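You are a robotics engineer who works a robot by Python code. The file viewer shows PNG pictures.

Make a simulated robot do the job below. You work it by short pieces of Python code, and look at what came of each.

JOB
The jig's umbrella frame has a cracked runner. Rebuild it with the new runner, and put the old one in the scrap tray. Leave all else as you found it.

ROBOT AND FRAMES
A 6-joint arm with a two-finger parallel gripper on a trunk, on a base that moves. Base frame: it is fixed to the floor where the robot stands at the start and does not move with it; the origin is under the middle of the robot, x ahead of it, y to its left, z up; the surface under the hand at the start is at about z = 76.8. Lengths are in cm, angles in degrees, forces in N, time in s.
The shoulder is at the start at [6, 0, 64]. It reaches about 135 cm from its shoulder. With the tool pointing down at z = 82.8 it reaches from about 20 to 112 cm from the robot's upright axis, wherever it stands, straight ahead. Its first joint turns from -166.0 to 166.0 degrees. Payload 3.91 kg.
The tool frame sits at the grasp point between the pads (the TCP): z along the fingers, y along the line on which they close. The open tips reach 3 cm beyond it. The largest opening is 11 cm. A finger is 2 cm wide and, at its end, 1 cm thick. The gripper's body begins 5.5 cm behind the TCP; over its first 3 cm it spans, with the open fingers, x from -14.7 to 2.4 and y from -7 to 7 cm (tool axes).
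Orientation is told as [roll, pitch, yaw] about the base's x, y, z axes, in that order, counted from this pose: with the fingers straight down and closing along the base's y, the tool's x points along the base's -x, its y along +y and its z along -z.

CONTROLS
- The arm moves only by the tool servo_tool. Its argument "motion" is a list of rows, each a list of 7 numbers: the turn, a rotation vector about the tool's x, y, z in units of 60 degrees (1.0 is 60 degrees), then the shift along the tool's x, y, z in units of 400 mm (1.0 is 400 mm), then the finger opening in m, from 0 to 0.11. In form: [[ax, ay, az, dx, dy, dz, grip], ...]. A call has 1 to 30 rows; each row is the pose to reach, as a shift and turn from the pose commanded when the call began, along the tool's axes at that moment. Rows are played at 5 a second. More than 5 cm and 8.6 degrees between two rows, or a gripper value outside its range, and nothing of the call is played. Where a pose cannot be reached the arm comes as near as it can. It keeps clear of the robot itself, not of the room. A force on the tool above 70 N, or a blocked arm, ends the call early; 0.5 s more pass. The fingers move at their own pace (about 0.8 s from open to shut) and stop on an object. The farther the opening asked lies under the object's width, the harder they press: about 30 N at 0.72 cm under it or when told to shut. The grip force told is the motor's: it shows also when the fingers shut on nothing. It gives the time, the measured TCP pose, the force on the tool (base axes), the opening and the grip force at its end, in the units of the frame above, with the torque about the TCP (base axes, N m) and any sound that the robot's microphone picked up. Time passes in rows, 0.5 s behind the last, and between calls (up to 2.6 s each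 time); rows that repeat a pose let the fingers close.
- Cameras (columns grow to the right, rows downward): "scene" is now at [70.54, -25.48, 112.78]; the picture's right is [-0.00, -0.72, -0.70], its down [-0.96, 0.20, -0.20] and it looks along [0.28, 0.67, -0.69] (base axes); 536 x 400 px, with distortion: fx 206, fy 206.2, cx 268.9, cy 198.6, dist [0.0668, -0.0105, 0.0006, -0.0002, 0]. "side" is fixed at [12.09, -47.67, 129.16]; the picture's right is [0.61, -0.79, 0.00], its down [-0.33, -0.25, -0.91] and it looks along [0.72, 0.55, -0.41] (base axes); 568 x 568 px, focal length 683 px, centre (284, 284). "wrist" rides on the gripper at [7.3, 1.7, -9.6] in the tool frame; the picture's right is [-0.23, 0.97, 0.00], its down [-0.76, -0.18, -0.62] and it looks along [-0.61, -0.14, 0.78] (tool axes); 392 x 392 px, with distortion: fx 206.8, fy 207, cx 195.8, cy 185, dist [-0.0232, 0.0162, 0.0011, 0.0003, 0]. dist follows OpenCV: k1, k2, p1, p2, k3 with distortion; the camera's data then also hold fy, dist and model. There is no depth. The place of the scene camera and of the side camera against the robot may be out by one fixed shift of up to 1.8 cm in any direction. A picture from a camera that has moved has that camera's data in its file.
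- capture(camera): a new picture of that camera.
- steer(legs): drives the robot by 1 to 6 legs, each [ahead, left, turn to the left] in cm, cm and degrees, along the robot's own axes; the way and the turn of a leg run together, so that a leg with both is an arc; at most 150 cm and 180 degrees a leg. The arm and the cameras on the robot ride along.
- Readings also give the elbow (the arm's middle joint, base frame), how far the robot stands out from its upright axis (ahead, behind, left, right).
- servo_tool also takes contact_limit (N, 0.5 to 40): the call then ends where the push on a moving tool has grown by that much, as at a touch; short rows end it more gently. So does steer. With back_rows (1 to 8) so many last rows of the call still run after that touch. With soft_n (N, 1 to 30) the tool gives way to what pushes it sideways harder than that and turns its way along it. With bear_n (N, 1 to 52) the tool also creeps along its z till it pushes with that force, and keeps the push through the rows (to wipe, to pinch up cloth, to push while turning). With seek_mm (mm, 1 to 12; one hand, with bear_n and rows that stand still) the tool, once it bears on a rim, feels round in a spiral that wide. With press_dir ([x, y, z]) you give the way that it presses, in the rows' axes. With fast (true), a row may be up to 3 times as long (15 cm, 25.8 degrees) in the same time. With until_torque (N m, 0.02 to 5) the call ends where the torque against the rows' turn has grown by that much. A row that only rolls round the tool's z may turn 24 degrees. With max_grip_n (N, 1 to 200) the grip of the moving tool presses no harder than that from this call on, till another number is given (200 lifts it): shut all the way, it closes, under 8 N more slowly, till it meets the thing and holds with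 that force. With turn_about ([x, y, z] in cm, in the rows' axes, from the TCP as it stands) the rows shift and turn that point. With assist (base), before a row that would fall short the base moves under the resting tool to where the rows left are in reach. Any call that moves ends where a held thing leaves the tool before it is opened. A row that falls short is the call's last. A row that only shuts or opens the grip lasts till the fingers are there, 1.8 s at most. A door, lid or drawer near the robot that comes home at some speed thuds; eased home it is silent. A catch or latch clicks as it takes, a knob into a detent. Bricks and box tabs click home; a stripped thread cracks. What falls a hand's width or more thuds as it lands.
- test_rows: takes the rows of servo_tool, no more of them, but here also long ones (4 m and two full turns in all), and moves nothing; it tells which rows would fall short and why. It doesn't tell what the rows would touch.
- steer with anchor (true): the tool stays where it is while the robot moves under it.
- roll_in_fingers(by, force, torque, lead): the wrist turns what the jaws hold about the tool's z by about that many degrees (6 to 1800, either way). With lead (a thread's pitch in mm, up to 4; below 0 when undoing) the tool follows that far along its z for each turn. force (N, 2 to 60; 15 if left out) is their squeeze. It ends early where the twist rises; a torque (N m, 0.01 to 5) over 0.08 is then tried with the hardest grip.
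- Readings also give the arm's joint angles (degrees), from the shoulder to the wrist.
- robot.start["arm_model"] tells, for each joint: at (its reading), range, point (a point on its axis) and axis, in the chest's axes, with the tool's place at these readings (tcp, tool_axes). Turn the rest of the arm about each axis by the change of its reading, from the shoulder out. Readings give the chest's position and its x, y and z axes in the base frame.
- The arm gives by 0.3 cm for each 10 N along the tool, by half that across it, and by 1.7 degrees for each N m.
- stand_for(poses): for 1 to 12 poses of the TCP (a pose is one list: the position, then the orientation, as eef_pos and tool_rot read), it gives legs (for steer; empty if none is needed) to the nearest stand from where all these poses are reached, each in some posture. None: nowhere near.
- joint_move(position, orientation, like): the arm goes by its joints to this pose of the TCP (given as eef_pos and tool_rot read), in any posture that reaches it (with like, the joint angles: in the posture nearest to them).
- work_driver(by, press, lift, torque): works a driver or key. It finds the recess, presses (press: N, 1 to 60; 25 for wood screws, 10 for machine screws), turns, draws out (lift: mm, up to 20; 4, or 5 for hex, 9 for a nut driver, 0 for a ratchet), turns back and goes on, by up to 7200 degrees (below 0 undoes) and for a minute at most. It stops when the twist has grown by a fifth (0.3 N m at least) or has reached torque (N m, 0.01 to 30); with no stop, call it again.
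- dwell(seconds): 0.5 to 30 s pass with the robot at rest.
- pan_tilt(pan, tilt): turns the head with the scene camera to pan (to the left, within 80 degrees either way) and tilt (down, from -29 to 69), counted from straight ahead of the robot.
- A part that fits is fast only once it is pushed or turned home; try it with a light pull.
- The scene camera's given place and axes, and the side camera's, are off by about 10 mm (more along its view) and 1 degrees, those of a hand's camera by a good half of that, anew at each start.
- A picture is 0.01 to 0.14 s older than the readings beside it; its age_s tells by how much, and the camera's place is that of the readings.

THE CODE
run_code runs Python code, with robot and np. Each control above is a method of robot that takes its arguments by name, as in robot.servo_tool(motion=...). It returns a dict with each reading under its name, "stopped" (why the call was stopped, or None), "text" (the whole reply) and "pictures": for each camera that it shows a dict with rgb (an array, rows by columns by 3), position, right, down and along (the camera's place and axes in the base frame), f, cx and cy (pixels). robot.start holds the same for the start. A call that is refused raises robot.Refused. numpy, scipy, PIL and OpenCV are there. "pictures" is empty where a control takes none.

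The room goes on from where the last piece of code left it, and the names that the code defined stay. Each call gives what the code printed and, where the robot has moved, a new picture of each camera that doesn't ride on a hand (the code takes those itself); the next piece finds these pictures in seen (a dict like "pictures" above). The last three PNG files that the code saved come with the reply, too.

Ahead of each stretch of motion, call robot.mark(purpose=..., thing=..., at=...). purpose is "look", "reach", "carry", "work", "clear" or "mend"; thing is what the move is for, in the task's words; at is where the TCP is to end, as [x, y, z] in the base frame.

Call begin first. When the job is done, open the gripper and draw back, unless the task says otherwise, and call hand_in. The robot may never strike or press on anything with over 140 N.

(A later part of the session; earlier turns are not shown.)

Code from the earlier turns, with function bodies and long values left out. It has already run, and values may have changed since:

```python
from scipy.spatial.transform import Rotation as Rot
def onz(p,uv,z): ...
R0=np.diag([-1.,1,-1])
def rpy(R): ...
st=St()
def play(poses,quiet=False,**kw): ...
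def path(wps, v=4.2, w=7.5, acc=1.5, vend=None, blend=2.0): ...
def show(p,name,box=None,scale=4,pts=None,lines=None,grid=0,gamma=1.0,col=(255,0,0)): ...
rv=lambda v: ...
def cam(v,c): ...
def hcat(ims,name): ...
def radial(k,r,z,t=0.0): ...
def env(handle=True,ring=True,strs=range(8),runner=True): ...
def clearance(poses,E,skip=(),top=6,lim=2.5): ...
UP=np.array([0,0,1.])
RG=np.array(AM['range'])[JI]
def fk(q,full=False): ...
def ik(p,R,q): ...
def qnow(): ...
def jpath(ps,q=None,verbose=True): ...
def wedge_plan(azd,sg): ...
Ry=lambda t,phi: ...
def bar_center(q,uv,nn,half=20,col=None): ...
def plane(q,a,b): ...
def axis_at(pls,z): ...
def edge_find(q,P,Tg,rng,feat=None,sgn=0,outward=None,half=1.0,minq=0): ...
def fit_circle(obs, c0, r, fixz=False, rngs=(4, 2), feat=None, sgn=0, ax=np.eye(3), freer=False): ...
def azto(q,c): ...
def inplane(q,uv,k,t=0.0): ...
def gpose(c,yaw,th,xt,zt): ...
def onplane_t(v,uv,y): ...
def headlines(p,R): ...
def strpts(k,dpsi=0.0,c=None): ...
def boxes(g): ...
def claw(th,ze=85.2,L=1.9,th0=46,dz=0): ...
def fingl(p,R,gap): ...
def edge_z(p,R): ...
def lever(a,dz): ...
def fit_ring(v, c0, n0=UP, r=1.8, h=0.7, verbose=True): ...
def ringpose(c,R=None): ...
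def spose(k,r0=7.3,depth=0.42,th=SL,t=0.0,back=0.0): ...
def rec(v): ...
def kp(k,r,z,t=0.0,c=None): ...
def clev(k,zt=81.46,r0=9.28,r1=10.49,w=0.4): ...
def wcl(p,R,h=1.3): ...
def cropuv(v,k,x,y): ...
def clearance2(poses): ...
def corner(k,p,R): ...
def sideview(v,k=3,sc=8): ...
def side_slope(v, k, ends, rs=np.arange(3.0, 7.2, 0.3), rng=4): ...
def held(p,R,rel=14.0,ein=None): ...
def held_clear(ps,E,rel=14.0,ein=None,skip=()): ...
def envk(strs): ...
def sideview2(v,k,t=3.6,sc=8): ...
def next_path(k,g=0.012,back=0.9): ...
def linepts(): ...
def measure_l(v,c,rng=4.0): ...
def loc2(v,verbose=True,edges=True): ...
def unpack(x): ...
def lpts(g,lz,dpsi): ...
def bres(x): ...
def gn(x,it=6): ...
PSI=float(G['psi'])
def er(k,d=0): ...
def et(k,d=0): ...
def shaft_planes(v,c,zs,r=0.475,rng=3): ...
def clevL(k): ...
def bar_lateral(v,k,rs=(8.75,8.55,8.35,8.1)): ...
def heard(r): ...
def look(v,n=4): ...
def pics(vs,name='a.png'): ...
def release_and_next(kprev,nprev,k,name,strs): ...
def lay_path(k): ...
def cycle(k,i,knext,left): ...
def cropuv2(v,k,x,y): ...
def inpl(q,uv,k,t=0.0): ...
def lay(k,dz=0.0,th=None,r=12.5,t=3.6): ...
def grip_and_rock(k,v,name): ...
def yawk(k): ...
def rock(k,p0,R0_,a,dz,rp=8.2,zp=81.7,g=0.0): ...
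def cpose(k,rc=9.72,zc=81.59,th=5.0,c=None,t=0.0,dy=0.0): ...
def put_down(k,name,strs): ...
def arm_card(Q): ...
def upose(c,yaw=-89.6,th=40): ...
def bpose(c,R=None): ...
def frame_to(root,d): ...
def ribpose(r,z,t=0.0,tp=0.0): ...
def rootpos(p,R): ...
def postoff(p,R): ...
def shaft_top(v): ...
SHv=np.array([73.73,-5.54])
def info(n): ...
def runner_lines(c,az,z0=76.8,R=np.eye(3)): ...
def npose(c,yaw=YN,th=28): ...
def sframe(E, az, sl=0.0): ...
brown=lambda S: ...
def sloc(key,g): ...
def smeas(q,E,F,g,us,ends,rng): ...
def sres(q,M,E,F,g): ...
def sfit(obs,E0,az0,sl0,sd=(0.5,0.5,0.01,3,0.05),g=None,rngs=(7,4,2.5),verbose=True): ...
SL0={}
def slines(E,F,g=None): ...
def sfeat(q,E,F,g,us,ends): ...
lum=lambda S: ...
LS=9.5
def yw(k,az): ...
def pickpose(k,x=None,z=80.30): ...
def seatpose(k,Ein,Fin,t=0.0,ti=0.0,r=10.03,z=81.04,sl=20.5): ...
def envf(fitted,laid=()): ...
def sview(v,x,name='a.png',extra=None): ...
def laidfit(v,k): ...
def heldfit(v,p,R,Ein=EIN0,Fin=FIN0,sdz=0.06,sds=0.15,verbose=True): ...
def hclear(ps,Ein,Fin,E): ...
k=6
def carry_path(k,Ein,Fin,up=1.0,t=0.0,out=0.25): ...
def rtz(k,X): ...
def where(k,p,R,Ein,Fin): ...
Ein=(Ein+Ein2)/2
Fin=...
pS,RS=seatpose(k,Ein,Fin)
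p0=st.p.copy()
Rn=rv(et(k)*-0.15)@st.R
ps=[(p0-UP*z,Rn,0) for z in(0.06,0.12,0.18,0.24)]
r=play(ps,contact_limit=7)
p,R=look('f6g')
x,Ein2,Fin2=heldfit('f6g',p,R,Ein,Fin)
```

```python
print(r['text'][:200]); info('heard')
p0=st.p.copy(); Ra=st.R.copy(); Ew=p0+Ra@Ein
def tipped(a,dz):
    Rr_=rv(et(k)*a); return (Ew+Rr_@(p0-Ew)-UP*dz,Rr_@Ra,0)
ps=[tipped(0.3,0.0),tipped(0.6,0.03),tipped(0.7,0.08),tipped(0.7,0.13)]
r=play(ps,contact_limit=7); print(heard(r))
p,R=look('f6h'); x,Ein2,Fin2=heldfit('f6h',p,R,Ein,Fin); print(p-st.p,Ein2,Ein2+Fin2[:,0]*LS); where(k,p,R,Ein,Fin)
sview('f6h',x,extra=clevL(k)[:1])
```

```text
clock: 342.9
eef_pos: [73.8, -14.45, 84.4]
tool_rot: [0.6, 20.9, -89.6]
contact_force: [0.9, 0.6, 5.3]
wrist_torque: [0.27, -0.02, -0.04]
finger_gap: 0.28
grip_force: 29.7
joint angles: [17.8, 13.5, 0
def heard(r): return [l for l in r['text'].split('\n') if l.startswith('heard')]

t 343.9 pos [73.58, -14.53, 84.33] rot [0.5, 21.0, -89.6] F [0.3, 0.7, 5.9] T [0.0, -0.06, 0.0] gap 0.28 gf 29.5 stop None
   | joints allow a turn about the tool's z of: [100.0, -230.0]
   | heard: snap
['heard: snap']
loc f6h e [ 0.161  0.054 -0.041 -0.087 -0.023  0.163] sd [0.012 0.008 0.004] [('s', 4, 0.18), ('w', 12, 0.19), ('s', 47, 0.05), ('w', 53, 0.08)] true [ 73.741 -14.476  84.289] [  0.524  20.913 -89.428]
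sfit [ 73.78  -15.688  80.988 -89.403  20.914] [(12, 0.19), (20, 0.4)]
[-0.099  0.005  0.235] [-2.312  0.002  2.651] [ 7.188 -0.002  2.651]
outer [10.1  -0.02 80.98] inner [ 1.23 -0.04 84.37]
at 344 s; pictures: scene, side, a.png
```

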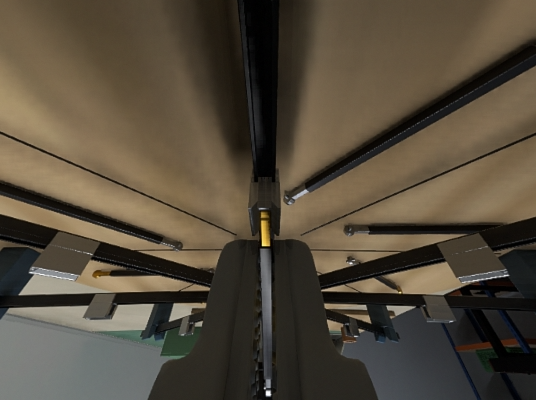

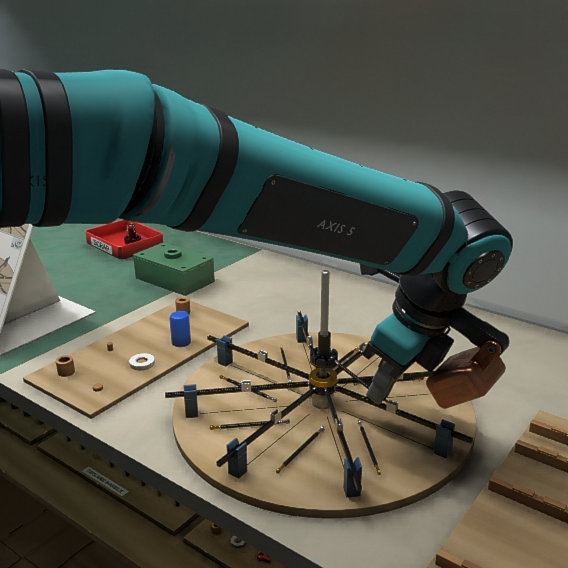

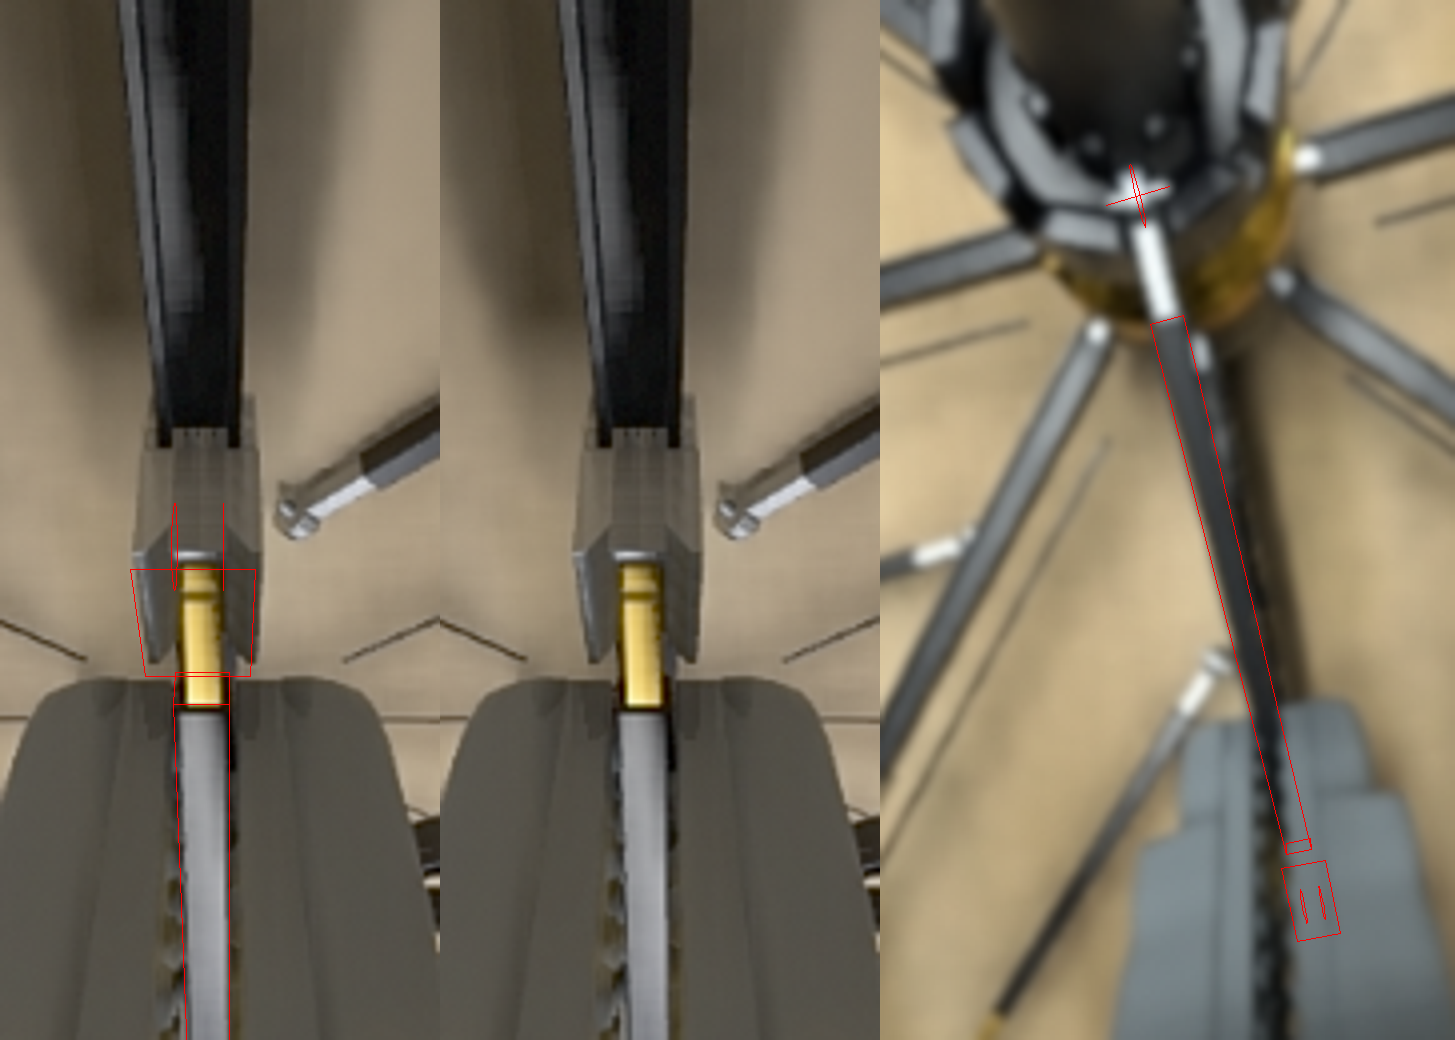

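```python
def swing(k,p,R,a):
    c=kp(k,1.15,80.4); Rr_=rv(et(k)*-a); return c+Rr_@(p-c),Rr_@R
p_seat,R_seat=p+UP*0.04,R.copy()   # unloaded seat (true)
dcmd=st.p-p; print(dcmd, rpy(st.R))
Rcmd=rv(et(k)*-0.45)@st.R
p_un=p_seat+dcmd*[1,1,0]
pa,Ra=swing(k,p_un,Rcmd,0.5); pb,Rb=swing(k,p_un,Rcmd,1.0)
r=play([(p_un,Rcmd,0),(pa,Ra,0),(pb,Rb,0)],contact_limit=10); print(heard(r))
p,R=look('f6i'); where(k,p,R,Ein,Fin); print(p-p_seat)
def cmpv(vs,k,name='a.png'):
    hcat([show(cam(v,'scene'),None,box=(235,150,300,280),scale=7,gamma=0.6,lines=clevL(k)[:1]) for v in vs]+[show(cam(vs[-1],'wrist'),None,box=(125,0,225,100),scale=9)],name)
cmpv(['f6h','f6i'],k)
```

```text
[ 0.099 -0.005 -0.235] [  0.    21.35 -89.6 ]
t 345.1 pos [73.78, -14.42, 84.41] rot [0.4, 19.7, -89.6] F [-0.2, 0.7, 0.1] T [0.01, 0.0, -0.05] gap 0.28 gf 29.5 stop None
   | joints allow a turn about the tool's z of: [100.0, -230.0]
[]
loc f6i e [-0.041  0.004  0.035  0.203  0.024  0.089] sd [0.012 0.007 0.004] [('s', 7, 0.13), ('w', 11, 0.22), ('s', 44, 0.06), ('w', 50, 0.07)] true [ 73.739 -14.416  84.445] [  0.377  19.903 -89.519]
outer [10.1  -0.04 81.16] inner [ 1.17 -0.04 84.39]
[-0.003  0.059  0.116]
at 345 s; pictures: scene, side, a.png
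```

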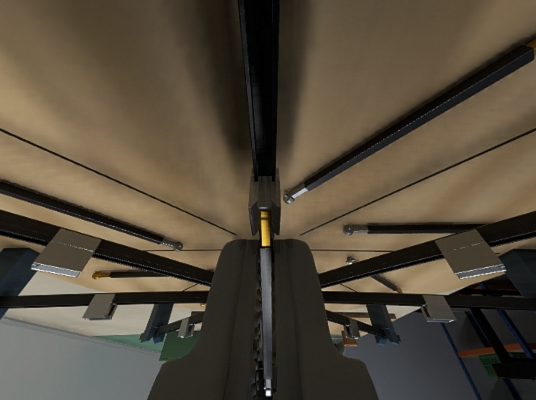

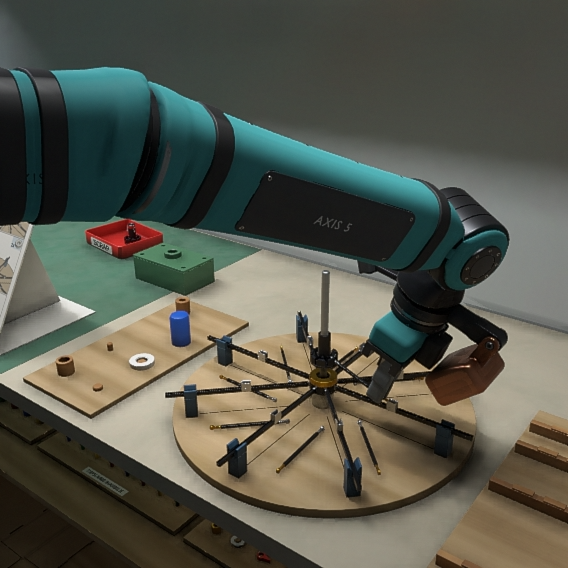

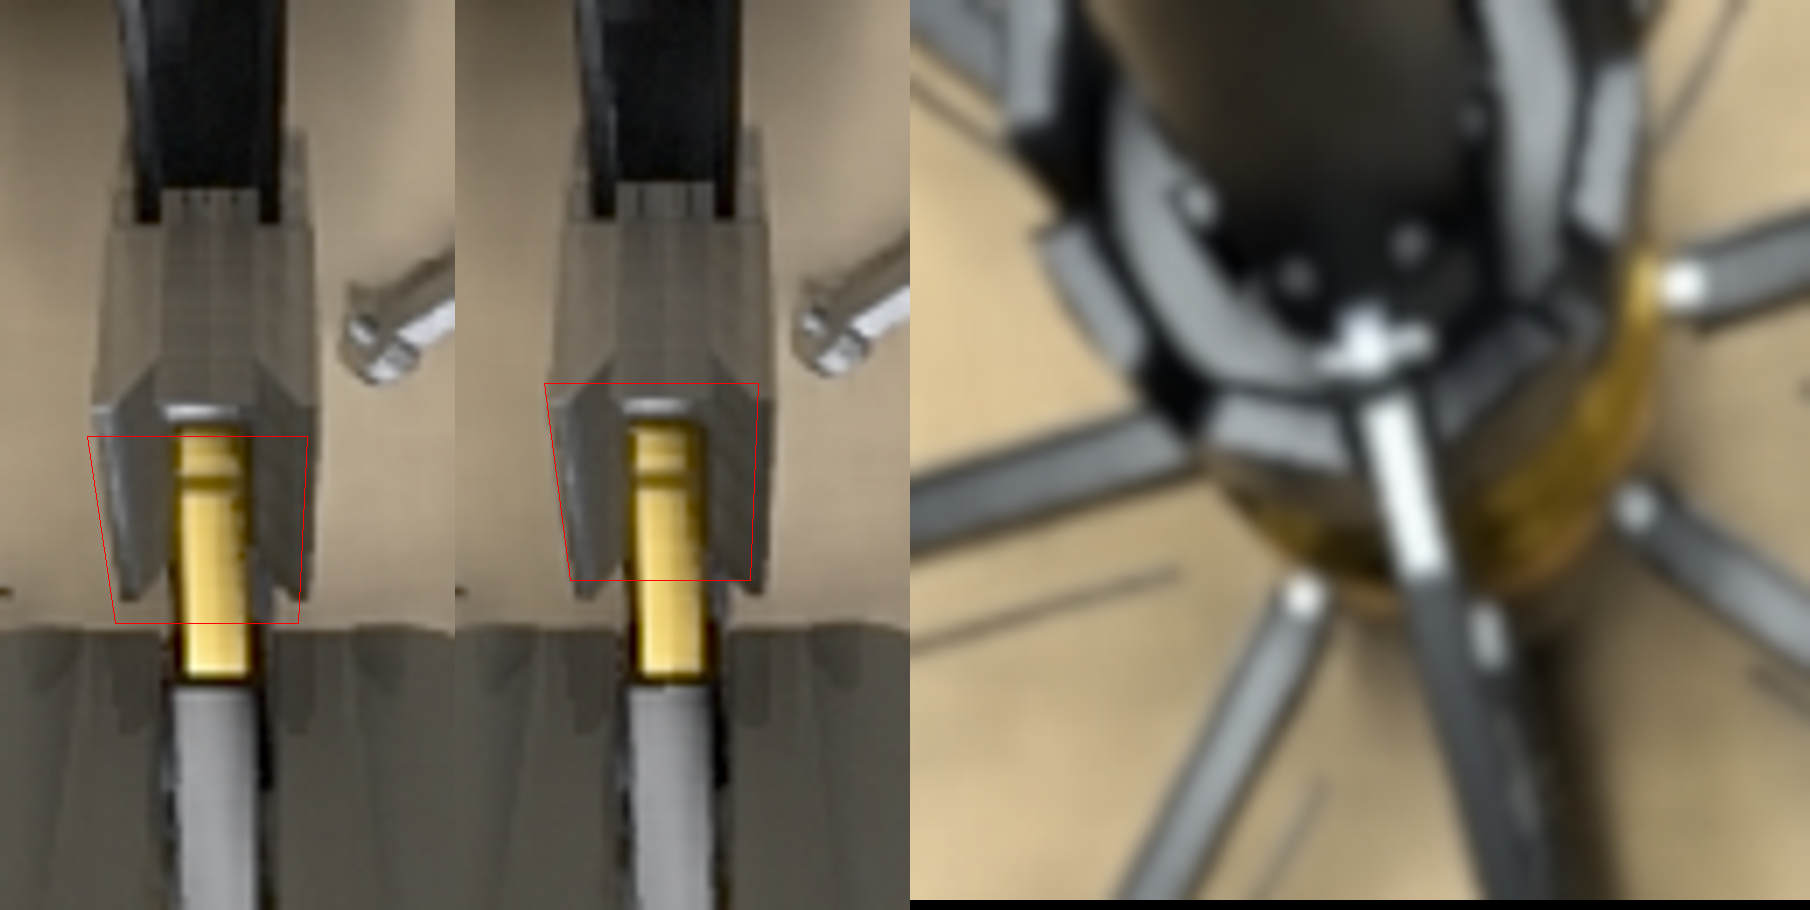

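```python
FIT=[6]
def to_pick(k,up=1.3,check=True):
    pP,RP=pickpose(k); p0=st.p.copy(); Ra=st.R.copy()
    dy=(yw(k,SL0[k][3])-yawk(FIT[-1])); y0=rpy(Ra)[2]; y0=y0-360*round((y0-yawk(FIT[-1]))/360); y1=yw(k,SL0[k][3]); th0=rpy(Ra)[1]
    Rf=lambda s:rv([0,0,y0+(y1-y0)*s])@rv([0,th0*(1-s),0])@R0
    a=p0-Ra[:,2]*1.3; b=pP+UP*5.2; wps=[(a,Ra,0.016)]
    ra=np.linalg.norm(a[:2]-SHv); rb=np.linalg.norm(b[:2]-SHv); aa=np.degrees(np.arctan2(*(a[:2]-SHv)[::-1])); ab=np.degrees(np.arctan2(*(b[:2]-SHv)[::-1])); ab=ab-360*round((ab-aa-dy)/360)
    n=max(2,int(abs(dy)//30)+1)
    for i in range(1,n):
        s=i/n; an=np.radians(aa+(ab-aa)*s); rr=max(ra+(rb-ra)*s,11.5)
        wps.append((np.r_[SHv+rr*np.array([np.cos(an),np.sin(an)]),86.4],Rf(s),0.016))
    wps+=[(b,Rf(0.93),0.016),(pP+UP*(up+1.2),RP,0.016),(pP+UP*up,RP,0.016)]
    ps=path(wps,v=2.8,acc=0.8,vend=0.3,blend=1.8)
    if check:
        g=st.g; st.g=0.016; clearance(path(wps,v=0.4,blend=1.8)[2:],envf(FIT),top=4); st.g=g; jpath(ps); print(len(ps))
    return ps,pP,RP
def release(k,p_un,Rcmd):
    robot.mark(purpose='clear',thing='stretcher',at=[float(x) for x in p_un-Rcmd[:,2]*1.3])
    r=play([(p_un+UP*0.02,rv(et(k)*-0.2)@Rcmd,0)],quiet=True); h=heard(r)
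    r=play([(st.p,st.R,0.016)],quiet=True); print(h+heard(r))
release(6,p_un,Rcmd)
p,R=look('f6j'); st.p,st.R=p.copy(),R.copy()
ps,pP,RP=to_pick(5)
x,Ms=sfit([(cam('f6j','scene'),np.arange(1.5,8,0.5),'o'),(cam('f6j','wrist'),np.arange(3,8.2,0.5),'i')],kp(6,10.05,81.02),270+PSI,20.6,sd=(.3,.3,.15,2,1.0),rngs=(4,3,2))
F=sframe(0,*x[3:]); print(rtz(6,x[:3]),rtz(6,x[:3]+F[:,0]*LS)); sview('f6j',x,extra=clevL(6)[:1])
```

```text
[]
loc f6j e [ 0.136 -0.04  -0.091 -0.099 -0.021  0.044] sd [0.013 0.007 0.004] [('s', 13, 0.57), ('w', 12, 0.22), ('s', 39, 0.09), ('w', 49, 0.07)] true [ 73.706 -14.45   84.409] [  0.321  20.4   -89.649]
clear: [((0.89, 0), ('f+', 's6')), ((0.96, 0), ('f+', 'clevis')), ((1.06, 0), ('f-', 's6')), ((1.07, 0), ('f-', 'clevis'))]
q end [ 15.   8. 108.   0.  64. 119.] margin [146.  91.  39. 144.  39.  53.] maxstep [0. 1. 1. 3. 2. 8.] min|q5| 64.0
15
sfit [ 73.813 -15.661  81.018 270.711  20.528] [(14, 0.24), (21, 0.28)]
[10.121  0.019 81.018] [ 1.225 -0.035 84.349]
at 346 s; pictures: scene, side, a.png
```

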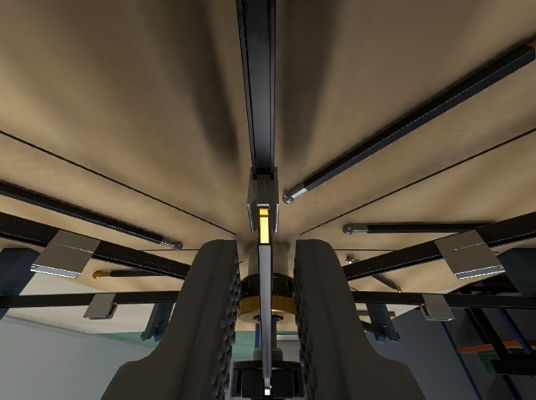

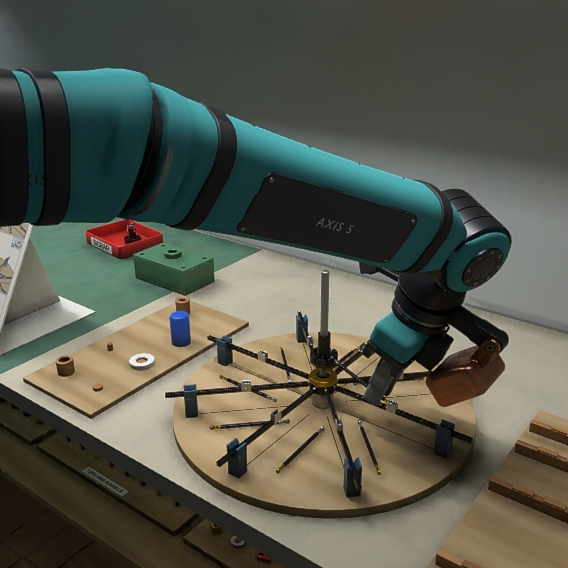

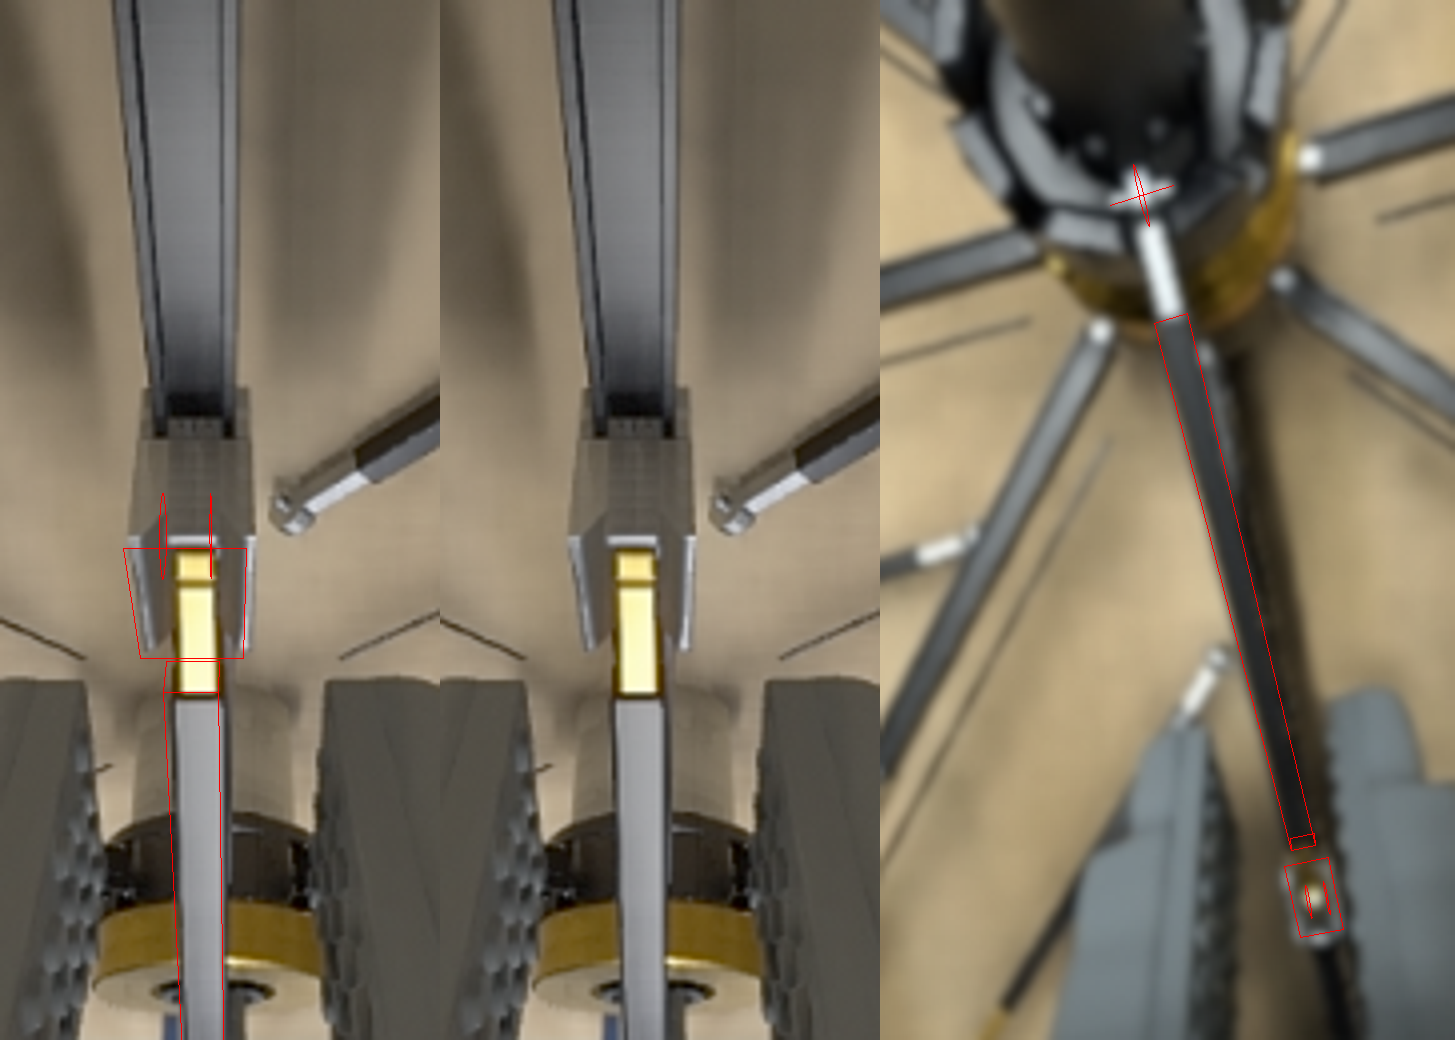

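```python
def pick(k,ps,pP):
    robot.mark(purpose='reach',thing='stretcher',at=[float(x) for x in pP])
    while ps:
        r=play(ps[:30],quiet=len(ps)>30); ps=ps[30:]
        if r['stopped']: return None
    p,R=look('f%da'%k); x=laidfit('f%da'%k,k); d=x-SL0[k]; off=p-st.p; print('moved',d.round(2),'off',off.round(2))
    if np.abs(d[:2]).max()>0.25 or abs(d[3])>1.5: sview('f%da'%k,x); return None
    SL0[k]=x; pP,RP=pickpose(k); tg=pP-off*np.array([0.75,0.75,0.8])-UP*0.06
    r=play(path([(tg+UP*0.6,RP,0.016),(tg,RP,0.016)],v=0.5,acc=0.4,vend=0.1,blend=0.3),contact_limit=3)
    p,R=look('f%db'%k); print('to target',(R.T@(p-pP)).round(2))
    if p[2]>80.44 or abs((R.T@(p-pP))[1])>0.3: sview('f%db'%k,x); return None
    return grab(k)
def grab(k):
    r=play([(st.p,st.R,0.0)])
    p,R=look('f%dc'%k); F0=R.T@sframe(0,SL0[k][3],0); th=np.arctan2(F0[2,0],F0[0,0]); F1=np.array([[np.cos(th),0,np.sin(th)],[0,1,0],[np.sin(th),0,-np.cos(th)]])
    x,Ein,Fin=heldfit('f%dc'%k,p,R,R.T@(SL0[k][:3]-p)*[1,0,1],F1); print('in hand',Ein,Ein+Fin[:,0]*LS); sview('f%dc'%k,x)
    st.p,st.R=p.copy(),R.copy(); return Ein,Fin
k=5; res=pick(k,ps,pP)
```

```text
t 349.6 pos [67.59, -16.95, 81.55] rot [-0.2, -0.1, -134.9] F [0.1, -0.3, -0.5] T [0.0, 0.02, -0.01] gap 1.58 gf 0.0 stop None
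   | joints allow a turn about the tool's z of: [50.0, -290.0]
loc f5a e [ 0.025 -0.001  0.096  0.057 -0.034  0.093] sd [0.013 0.006 0.007] [('s', 4, 0.76), ('w', 25, 0.27), ('s', 21, 0.15), ('w', 34, 0.14)] true [ 67.615 -16.951  81.646] [  -0.216   -0.035 -134.807]
sfit [ 66.007 -18.499  77.473 225.047   0.001] [(38, 0.1), (24, 0.33)]
moved [-0.01  0.01 -0.   -0.03  0.03] off [ 0.01 -0.03  0.05]
t 351.1 pos [67.65, -16.99, 80.12] rot [-0.2, -0.1, -134.9] F [-0.8, -0.2, 1.8] T [-0.03, -0.01, 0.0] gap 1.56 gf 0.0 stop None
   | joints allow a turn about the tool's z of: [50.0, -290.0]
loc f5b e [ 0.008  0.035  0.106  0.114 -0.02   0.131] sd [0.02  0.011 0.01 ] [('w', 15, 0.2), ('s', 3, 0.09), ('w', 35, 0.09)] true [ 67.658 -16.955  80.226] [  -0.266   -0.005 -134.769]
to target [0.01 0.08 0.07]
t 351.6 pos [67.67, -16.99, 80.11] rot [-0.2, -0.1, -134.9] F [-0.4, -1.4, 3.5] T [0.0, -0.06, -0.02] gap 0.28 gf 29.6 stop None
   | mean force: [-0.39, -1.05, 3.04]
   | joints allow a turn about the tool's z of: [50.0, -290.0]
loc f5c e [ 0.037  0.046  0.092  0.051 -0.015  0.117] sd [0.017 0.01  0.009] [('w', 15, 0.21), ('s', 7, 0.1), ('w', 38, 0.09)] true [ 67.707 -16.944  80.202] [  -0.225   -0.053 -134.783]
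sfit [  66.1    -18.535   77.613 -134.847    0.024] [(12, 0.15), (22, 0.31)]
in hand [-2.259 -0.009  2.591] [7.241 0.001 2.578]
at 352 s; pictures: scene, side, a.png
```

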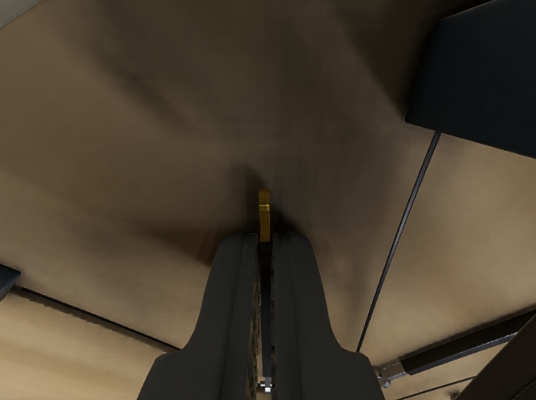

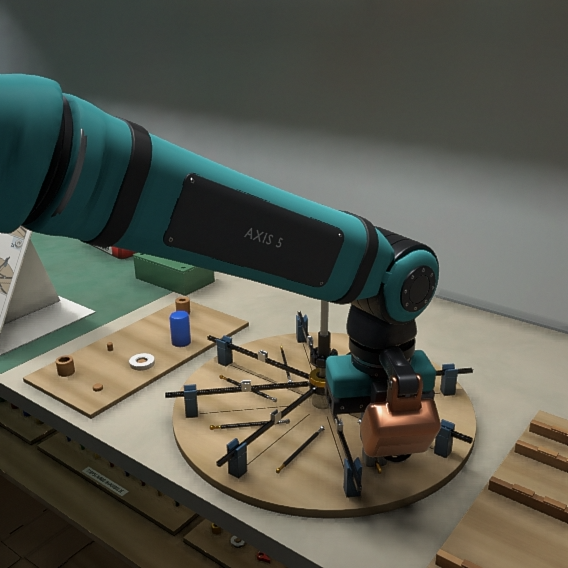

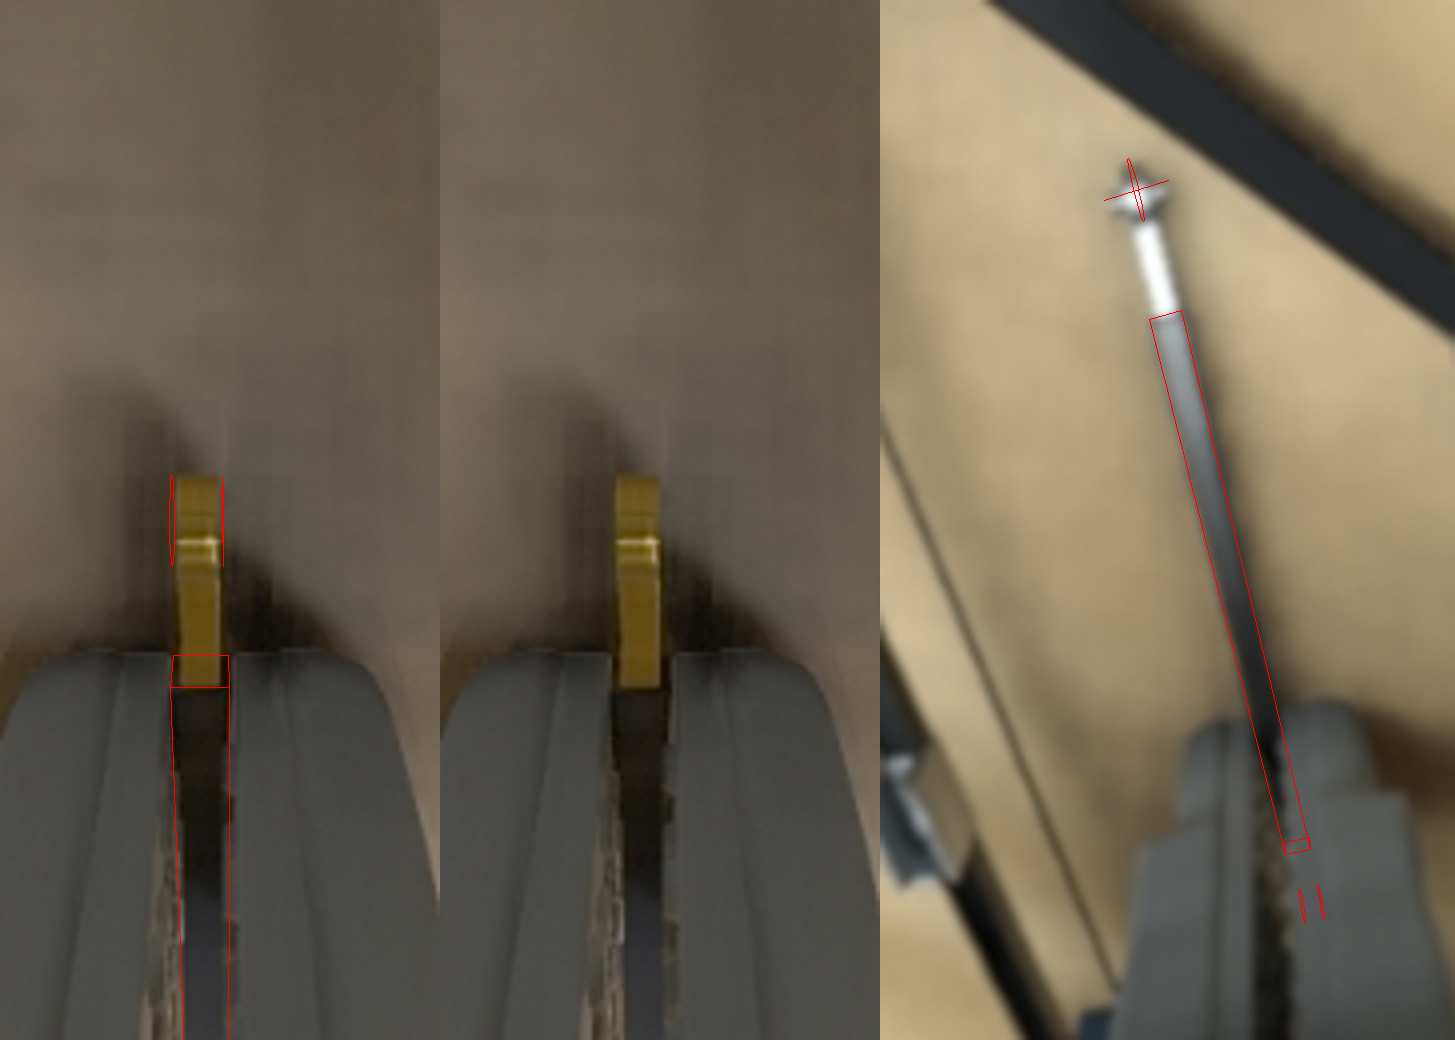

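```python
def ribt(v,k):
    q=cam(v,'scene'); out=[]
    for r_ in np.arange(11.4,13.1,0.3):
        e=[]
        for s in(1,-1):
            uv,nn,ok=edge_find(q,kp(k,r_,80.62,s*0.27)[None],er(k)[None],6,lum,1,(s*et(k))[None])
            if ok[0]: e.append(rtz(k,onz(q,uv[0],80.62))[1])
        if len(e)==2: out.append((np.mean(e)*8.9/(r_-1.15),(e[0]-e[1])/2))
    out=np.array(out); return float(np.median(out[:,0])),float(np.median(out[:,1])),len(out)
def meanF(Fs):
    D=np.diag([1,-1,1]); return Rot.from_matrix([F@D for F in Fs]).mean().as_matrix()@D
print(ribt('f6d',6),ribt('f6e',6),ribt('f6j',6))
RS_,SLP=10.06,21.1
def carry(k,Ein,Fin):
    wps,pS,RS=carry_path(k,Ein,Fin)
    pS,RS2=seatpose(k,Ein,Fin,r=RS_,sl=SLP); d=pS-(wps[-1][0]-UP*1.0-er(k)*0.25)
    wps=wps[:2]+[(a+d,RS2,0) for a,b,c in wps[2:]]
    pf=path(wps,v=0.3,blend=1.5); Ef=envf(FIT); Ef.pop('runner'); hclear(pf,Ein,Fin,Ef); clearance([(a,b,0.003) for a,b,c in pf],Ef,top=3)
    ps=path(wps,v=2.2,acc=0.7,vend=0.22,blend=1.5); Q=jpath(ps)
    if np.minimum(Q-RG[:,0],RG[:,1]-Q).min()<0.3: print('joint limit'); return None
    robot.mark(purpose='carry',thing='stretcher',at=[float(x) for x in pS])
    r=play(ps); v='f%dd'%k
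    p,R=look(v); x,Ein2,Fin2=heldfit(v,p,R,Ein,Fin); print('in hand',Ein2,Ein2+Fin2[:,0]*LS)
    Ein=(Ein+Ein2)/2; Fin=meanF([Fin,Fin2]); where(k,p,R,Ein,Fin); t=ribt(v,k); print('rib',t)
    sview(v,x,extra=clevL(k)[:1]+runner_lines(SHv,PSI,83.55)[4:]); st.p,st.R=p.copy(),R.copy()
    return Ein,Fin,t[0]
Ein,Fin=res; Ein[2]=2.64
Ein,Fin,tk=carry(5,Ein,Fin)
```

```text
(-0.016151509931057944, 0.2105061450088243, 6) (-0.01727681648736272, 0.21137680896147543, 6) (-0.0005880764586616446, 0.22424551281933047, 6)
held: [((0.46, 36), 'clevis'), ((0.6, 7), 'ribs'), ((0.71, 36), 'shaft'), ((0.73, 15), 's6')] of 37
clear: [((0.87, 36), ('f+', 'clevis')), ((0.87, 36), ('f-', 'clevis')), ((1.52, 36), ('f+', 'ribs'))]
q end [ 17.   2. 112.  22.  58. 106.] margin [146.  86.  35. 142.  51.  52.] maxstep [1. 1. 1. 5. 2. 3.] min|q5| 58.0
t 354.4 pos [67.15, -11.84, 85.15] rot [-0.2, 20.9, -134.7] F [0.0, 0.0, 0.1] T [-0.03, -0.03, 0.03] gap 0.28 gf 30.0 stop None
   | joints allow a turn about the tool's z of: [60.0, -280.0]
loc f5d e [-0.004 -0.14   0.139 -0.085 -0.088  0.003] sd [0.017 0.013 0.01 ] [('s', 29, 0.27), ('w', 15, 0.12), ('s', 29, 0.07), ('w', 42, 0.11)] true [ 67.146 -11.98   85.289] [  -0.068   20.901 -134.65 ]
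sfit [  66.291  -12.873   82.079 -134.486   20.99 ] [(12, 0.44), (27, 0.33)]
in hand [-2.3    0.023  2.558] [ 7.2   -0.002  2.543]
outer [10.41 -0.16 82.05] inner [ 1.54 -0.16 85.45]
rib (-0.035485172401039794, 0.2515584776195964, 6)
at 354 s; pictures: scene, side, a.png
```

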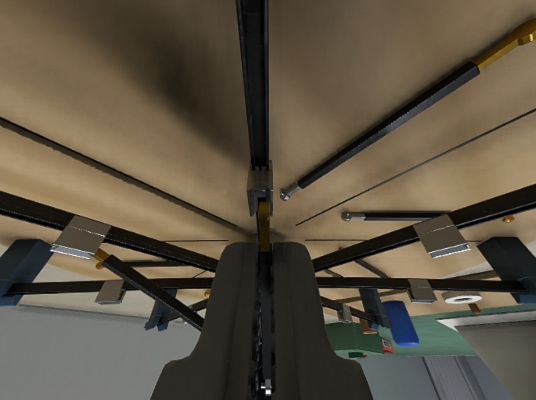

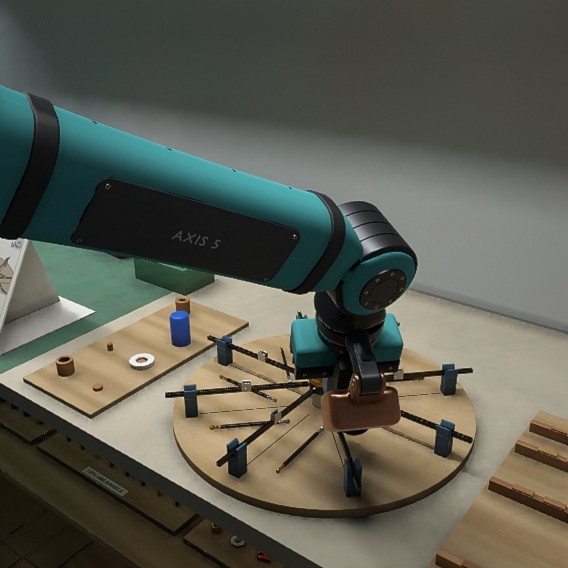

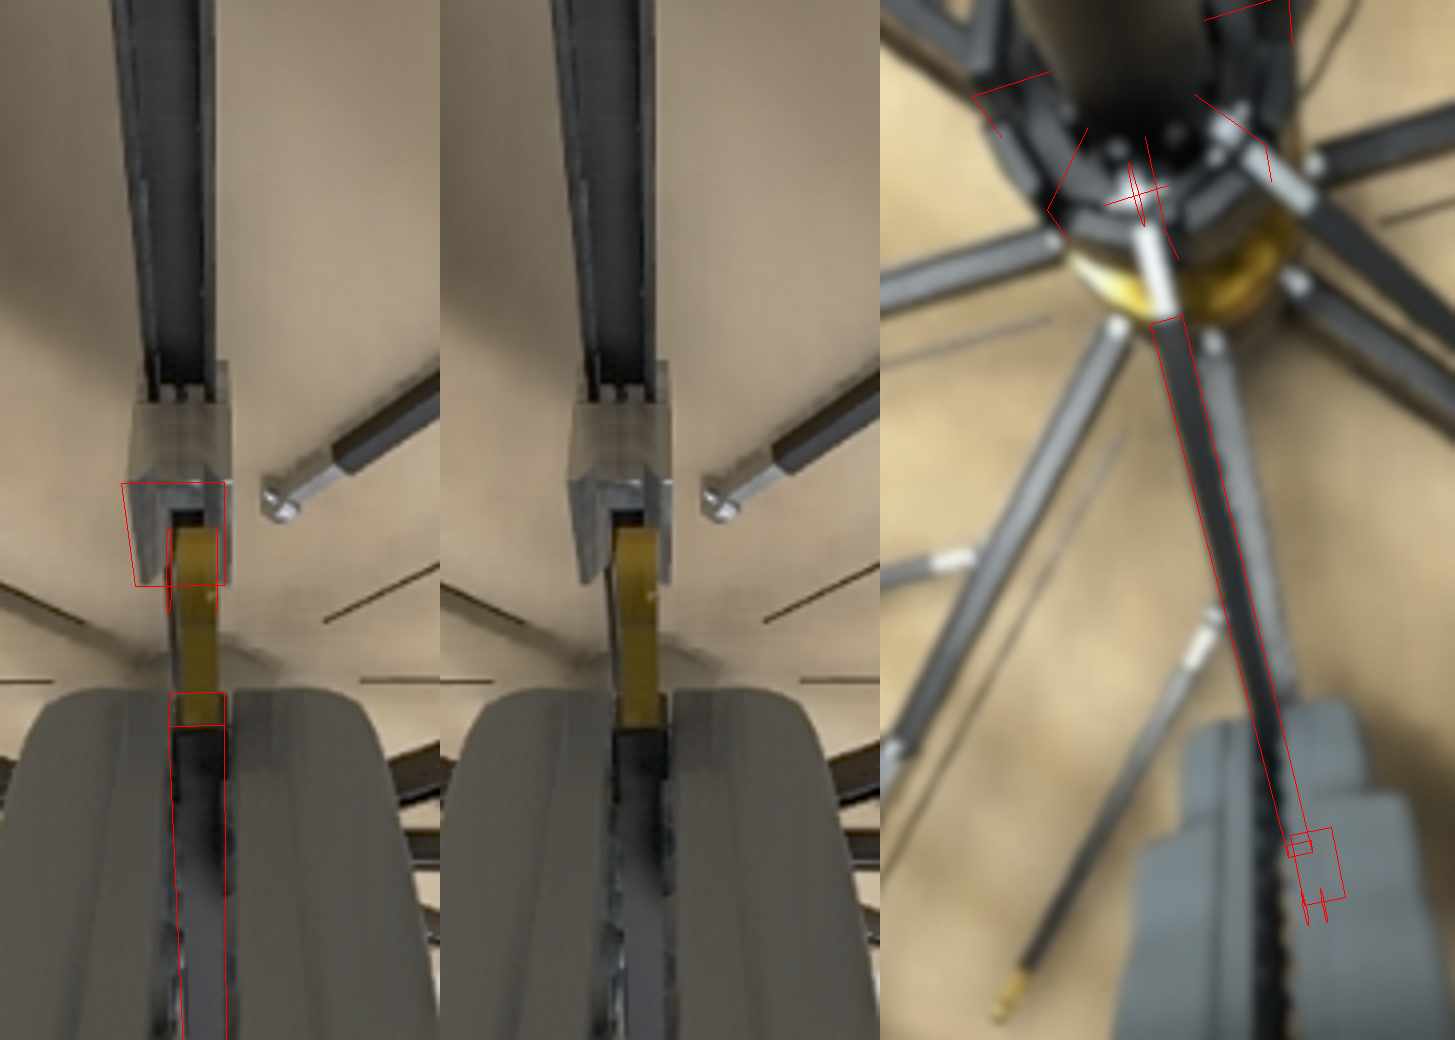

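```python
def mouth(k,Ein,Fin,tk,up=0.58):
    pS,RS=seatpose(k,Ein,Fin,tk,-0.01,r=RS_,z=81.02,sl=SLP)
    ps=path([(pS+UP*(up+0.27)+(st.p-pS)*[.1,.1,0],RS,0),(pS+UP*up,RS,0)],v=0.2,acc=0.3,vend=0.08,blend=0.1)
    r=play(ps,contact_limit=2.5); v='f%de'%k
    p,R=look(v); x,Ein2,Fin2=heldfit(v,p,R,Ein,Fin); print('in hand',Ein2,Ein2+Fin2[:,0]*LS); a,b=where(k,p,R,Ein,Fin); t=ribt(v,k); print('rib',t)
    sview(v,x,extra=clevL(k)[:1]+runner_lines(SHv,PSI,83.55)[4:]); return a,b,t[0],p,R,r
a,b,tk2,p,R,r=mouth(5,Ein,Fin,tk)
```

```text
t 355.8 pos [67.62, -11.77, 84.84] rot [-0.2, 20.9, -134.7] F [-0.7, -0.5, -0.1] T [-0.01, 0.02, -0.01] gap 0.28 gf 29.6 stop None
   | joints allow a turn about the tool's z of: [60.0, -280.0]
loc f5e e [-0.06  -0.074  0.002 -0.101 -0.028  0.025] sd [0.015 0.012 0.009] [('s', 30, 0.3), ('w', 13, 0.1), ('s', 30, 0.13), ('w', 41, 0.09)] true [ 67.56  -11.844  84.842] [  -0.103   20.848 -134.641]
sfit [  66.681  -12.721   81.636 -134.585   20.941] [(14, 0.45), (27, 0.46)]
in hand [-2.301 -0.004  2.554] [ 7.199 -0.013  2.539]
outer [10.03  0.04 81.6 ] inner [ 1.15  0.03 85.  ]
rib (-0.02076846552957965, 0.2520705357348057, 6)
at 356 s; pictures: scene, side, a.png
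```

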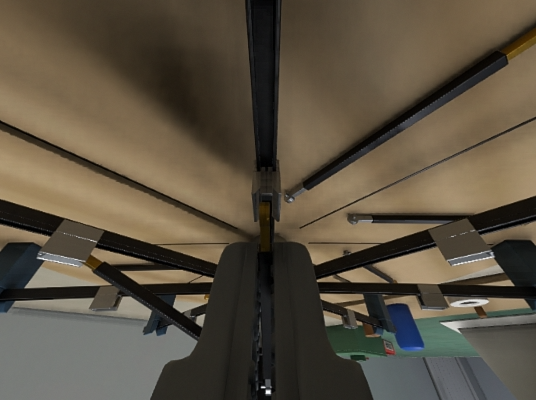

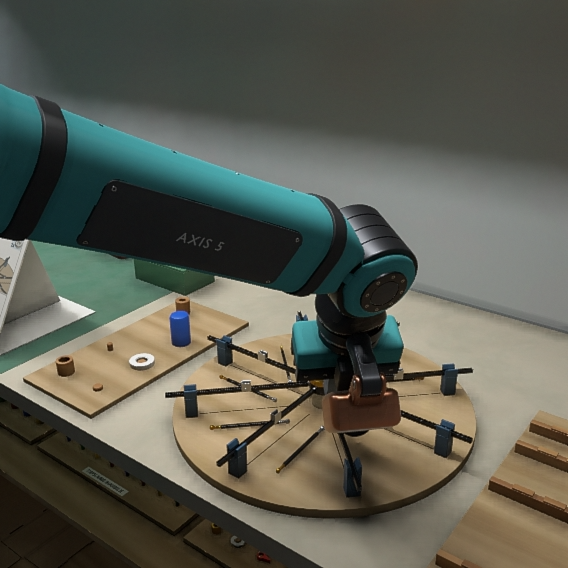

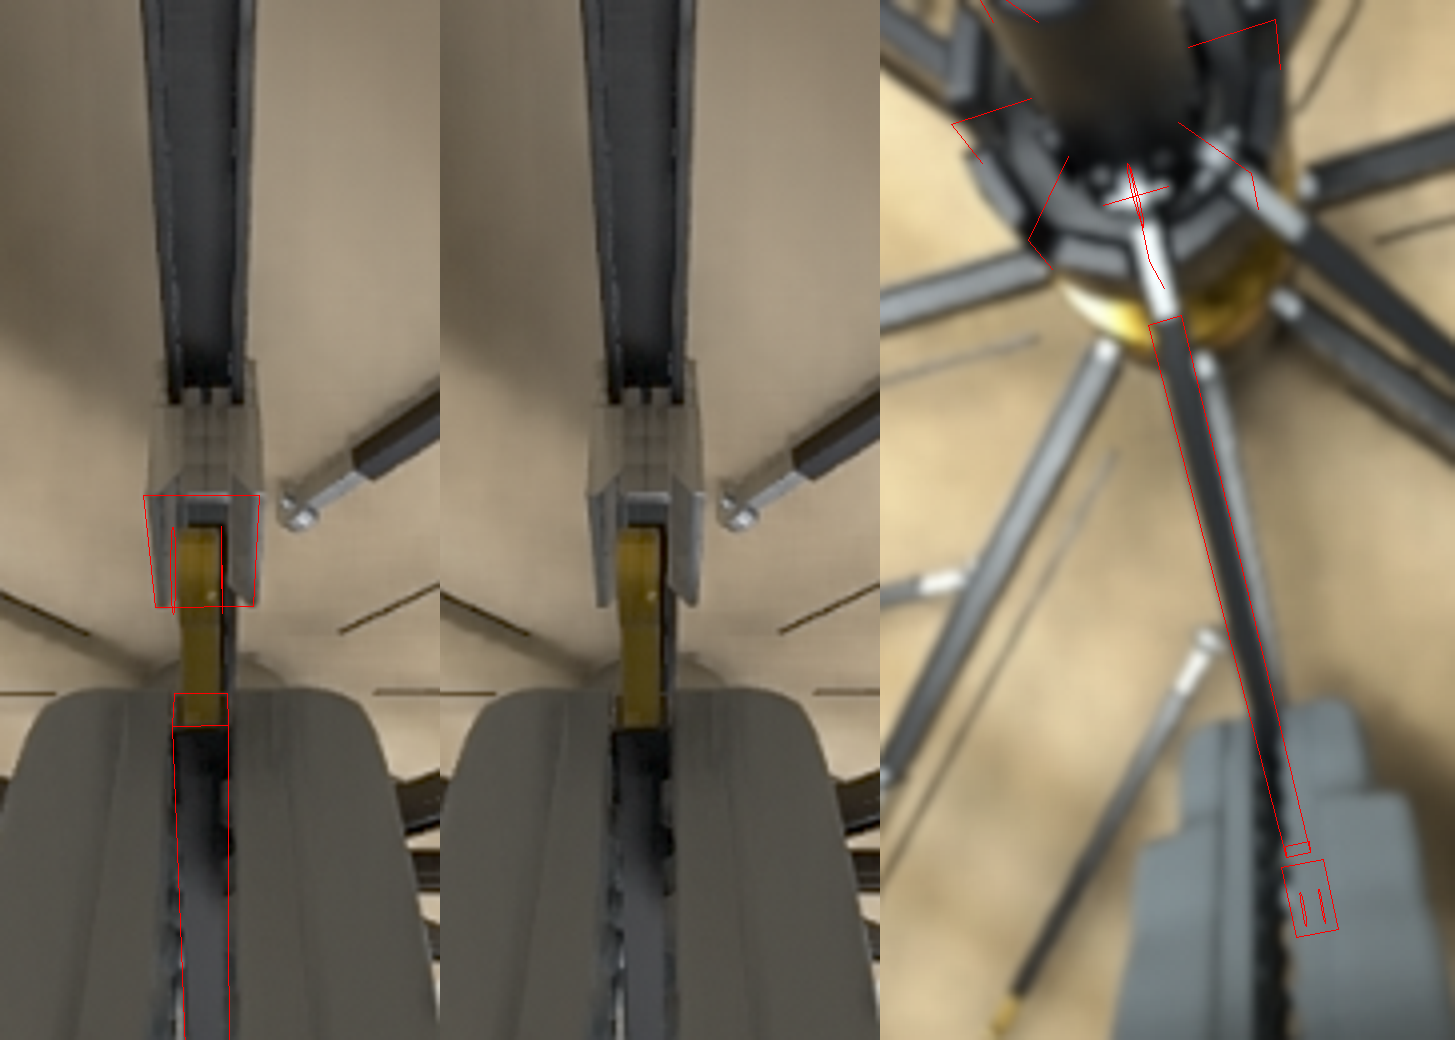

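```python
def press(k,Ein,Fin,tk,p,R,extra=0.26,lim=6.5):
    pS,RS=seatpose(k,Ein,Fin,tk,-0.01,r=RS_,z=81.02,sl=SLP+0.2)
    robot.mark(purpose='work',thing='stretcher',at=[float(x) for x in pS])
    d=pS-p; dR=Rot.from_matrix(RS@R.T).as_rotvec(degrees=True); dR=et(k)*(dR@et(k)); p0=st.p.copy(); Ra=st.R.copy(); H=-d[2]
    zs=[H*0.28,H*0.55,H*0.78,H*0.94]+[H+extra*s for s in(0.25,0.55,0.8,1.0)]
    ps=[(p0+d*[1,1,0]*0.85*min(1,(i+1)/2)-UP*z,rv(dR*min(1,(i+1)/3))@Ra,0) for i,z in enumerate(zs)]
    r=play(ps,contact_limit=lim); h=heard(r); v='f%df'%k
    p,R=look(v); x,Ein2,Fin2=heldfit(v,p,R,Ein,Fin); print('in hand',Ein2,Ein2+Fin2[:,0]*LS); a,b=where(k,p,R,Ein,Fin); print('cmd-true',st.p-p,h)
    sview(v,x,extra=clevL(k)[:1]); return h,p,R,r
h,p,R,r=press(5,Ein,Fin,(tk+tk2)/2,p,R)
```

```text
t 357.7 pos [67.47, -11.91, 84.14] rot [-0.1, 21.7, -134.7] F [1.5, 1.6, 3.3] T [0.1, -0.14, 0.01] gap 0.28 gf 29.9 stop None
   | joints allow a turn about the tool's z of: [60.0, -270.0]
   | heard: snap
loc f5f e [ 0.045  0.052  0.087 -0.094  0.152  0.09 ] sd [0.015 0.009 0.008] [('s', 10, 0.21), ('w', 11, 0.09), ('s', 34, 0.1), ('w', 52, 0.09)] true [ 67.515 -11.858  84.227] [  -0.146   21.526 -134.627]
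sfit [  66.665  -12.708   81.004 -134.605   21.614] [(12, 0.4), (27, 0.49)]
in hand [-2.301 -0.001  2.557] [ 7.199 -0.004  2.543]
outer [10.03  0.02 80.97] inner [ 1.2   0.01 84.47]
cmd-true [-0.107  0.039 -0.218] ['heard: snap']
at 358 s; pictures: scene, side, a.png
```

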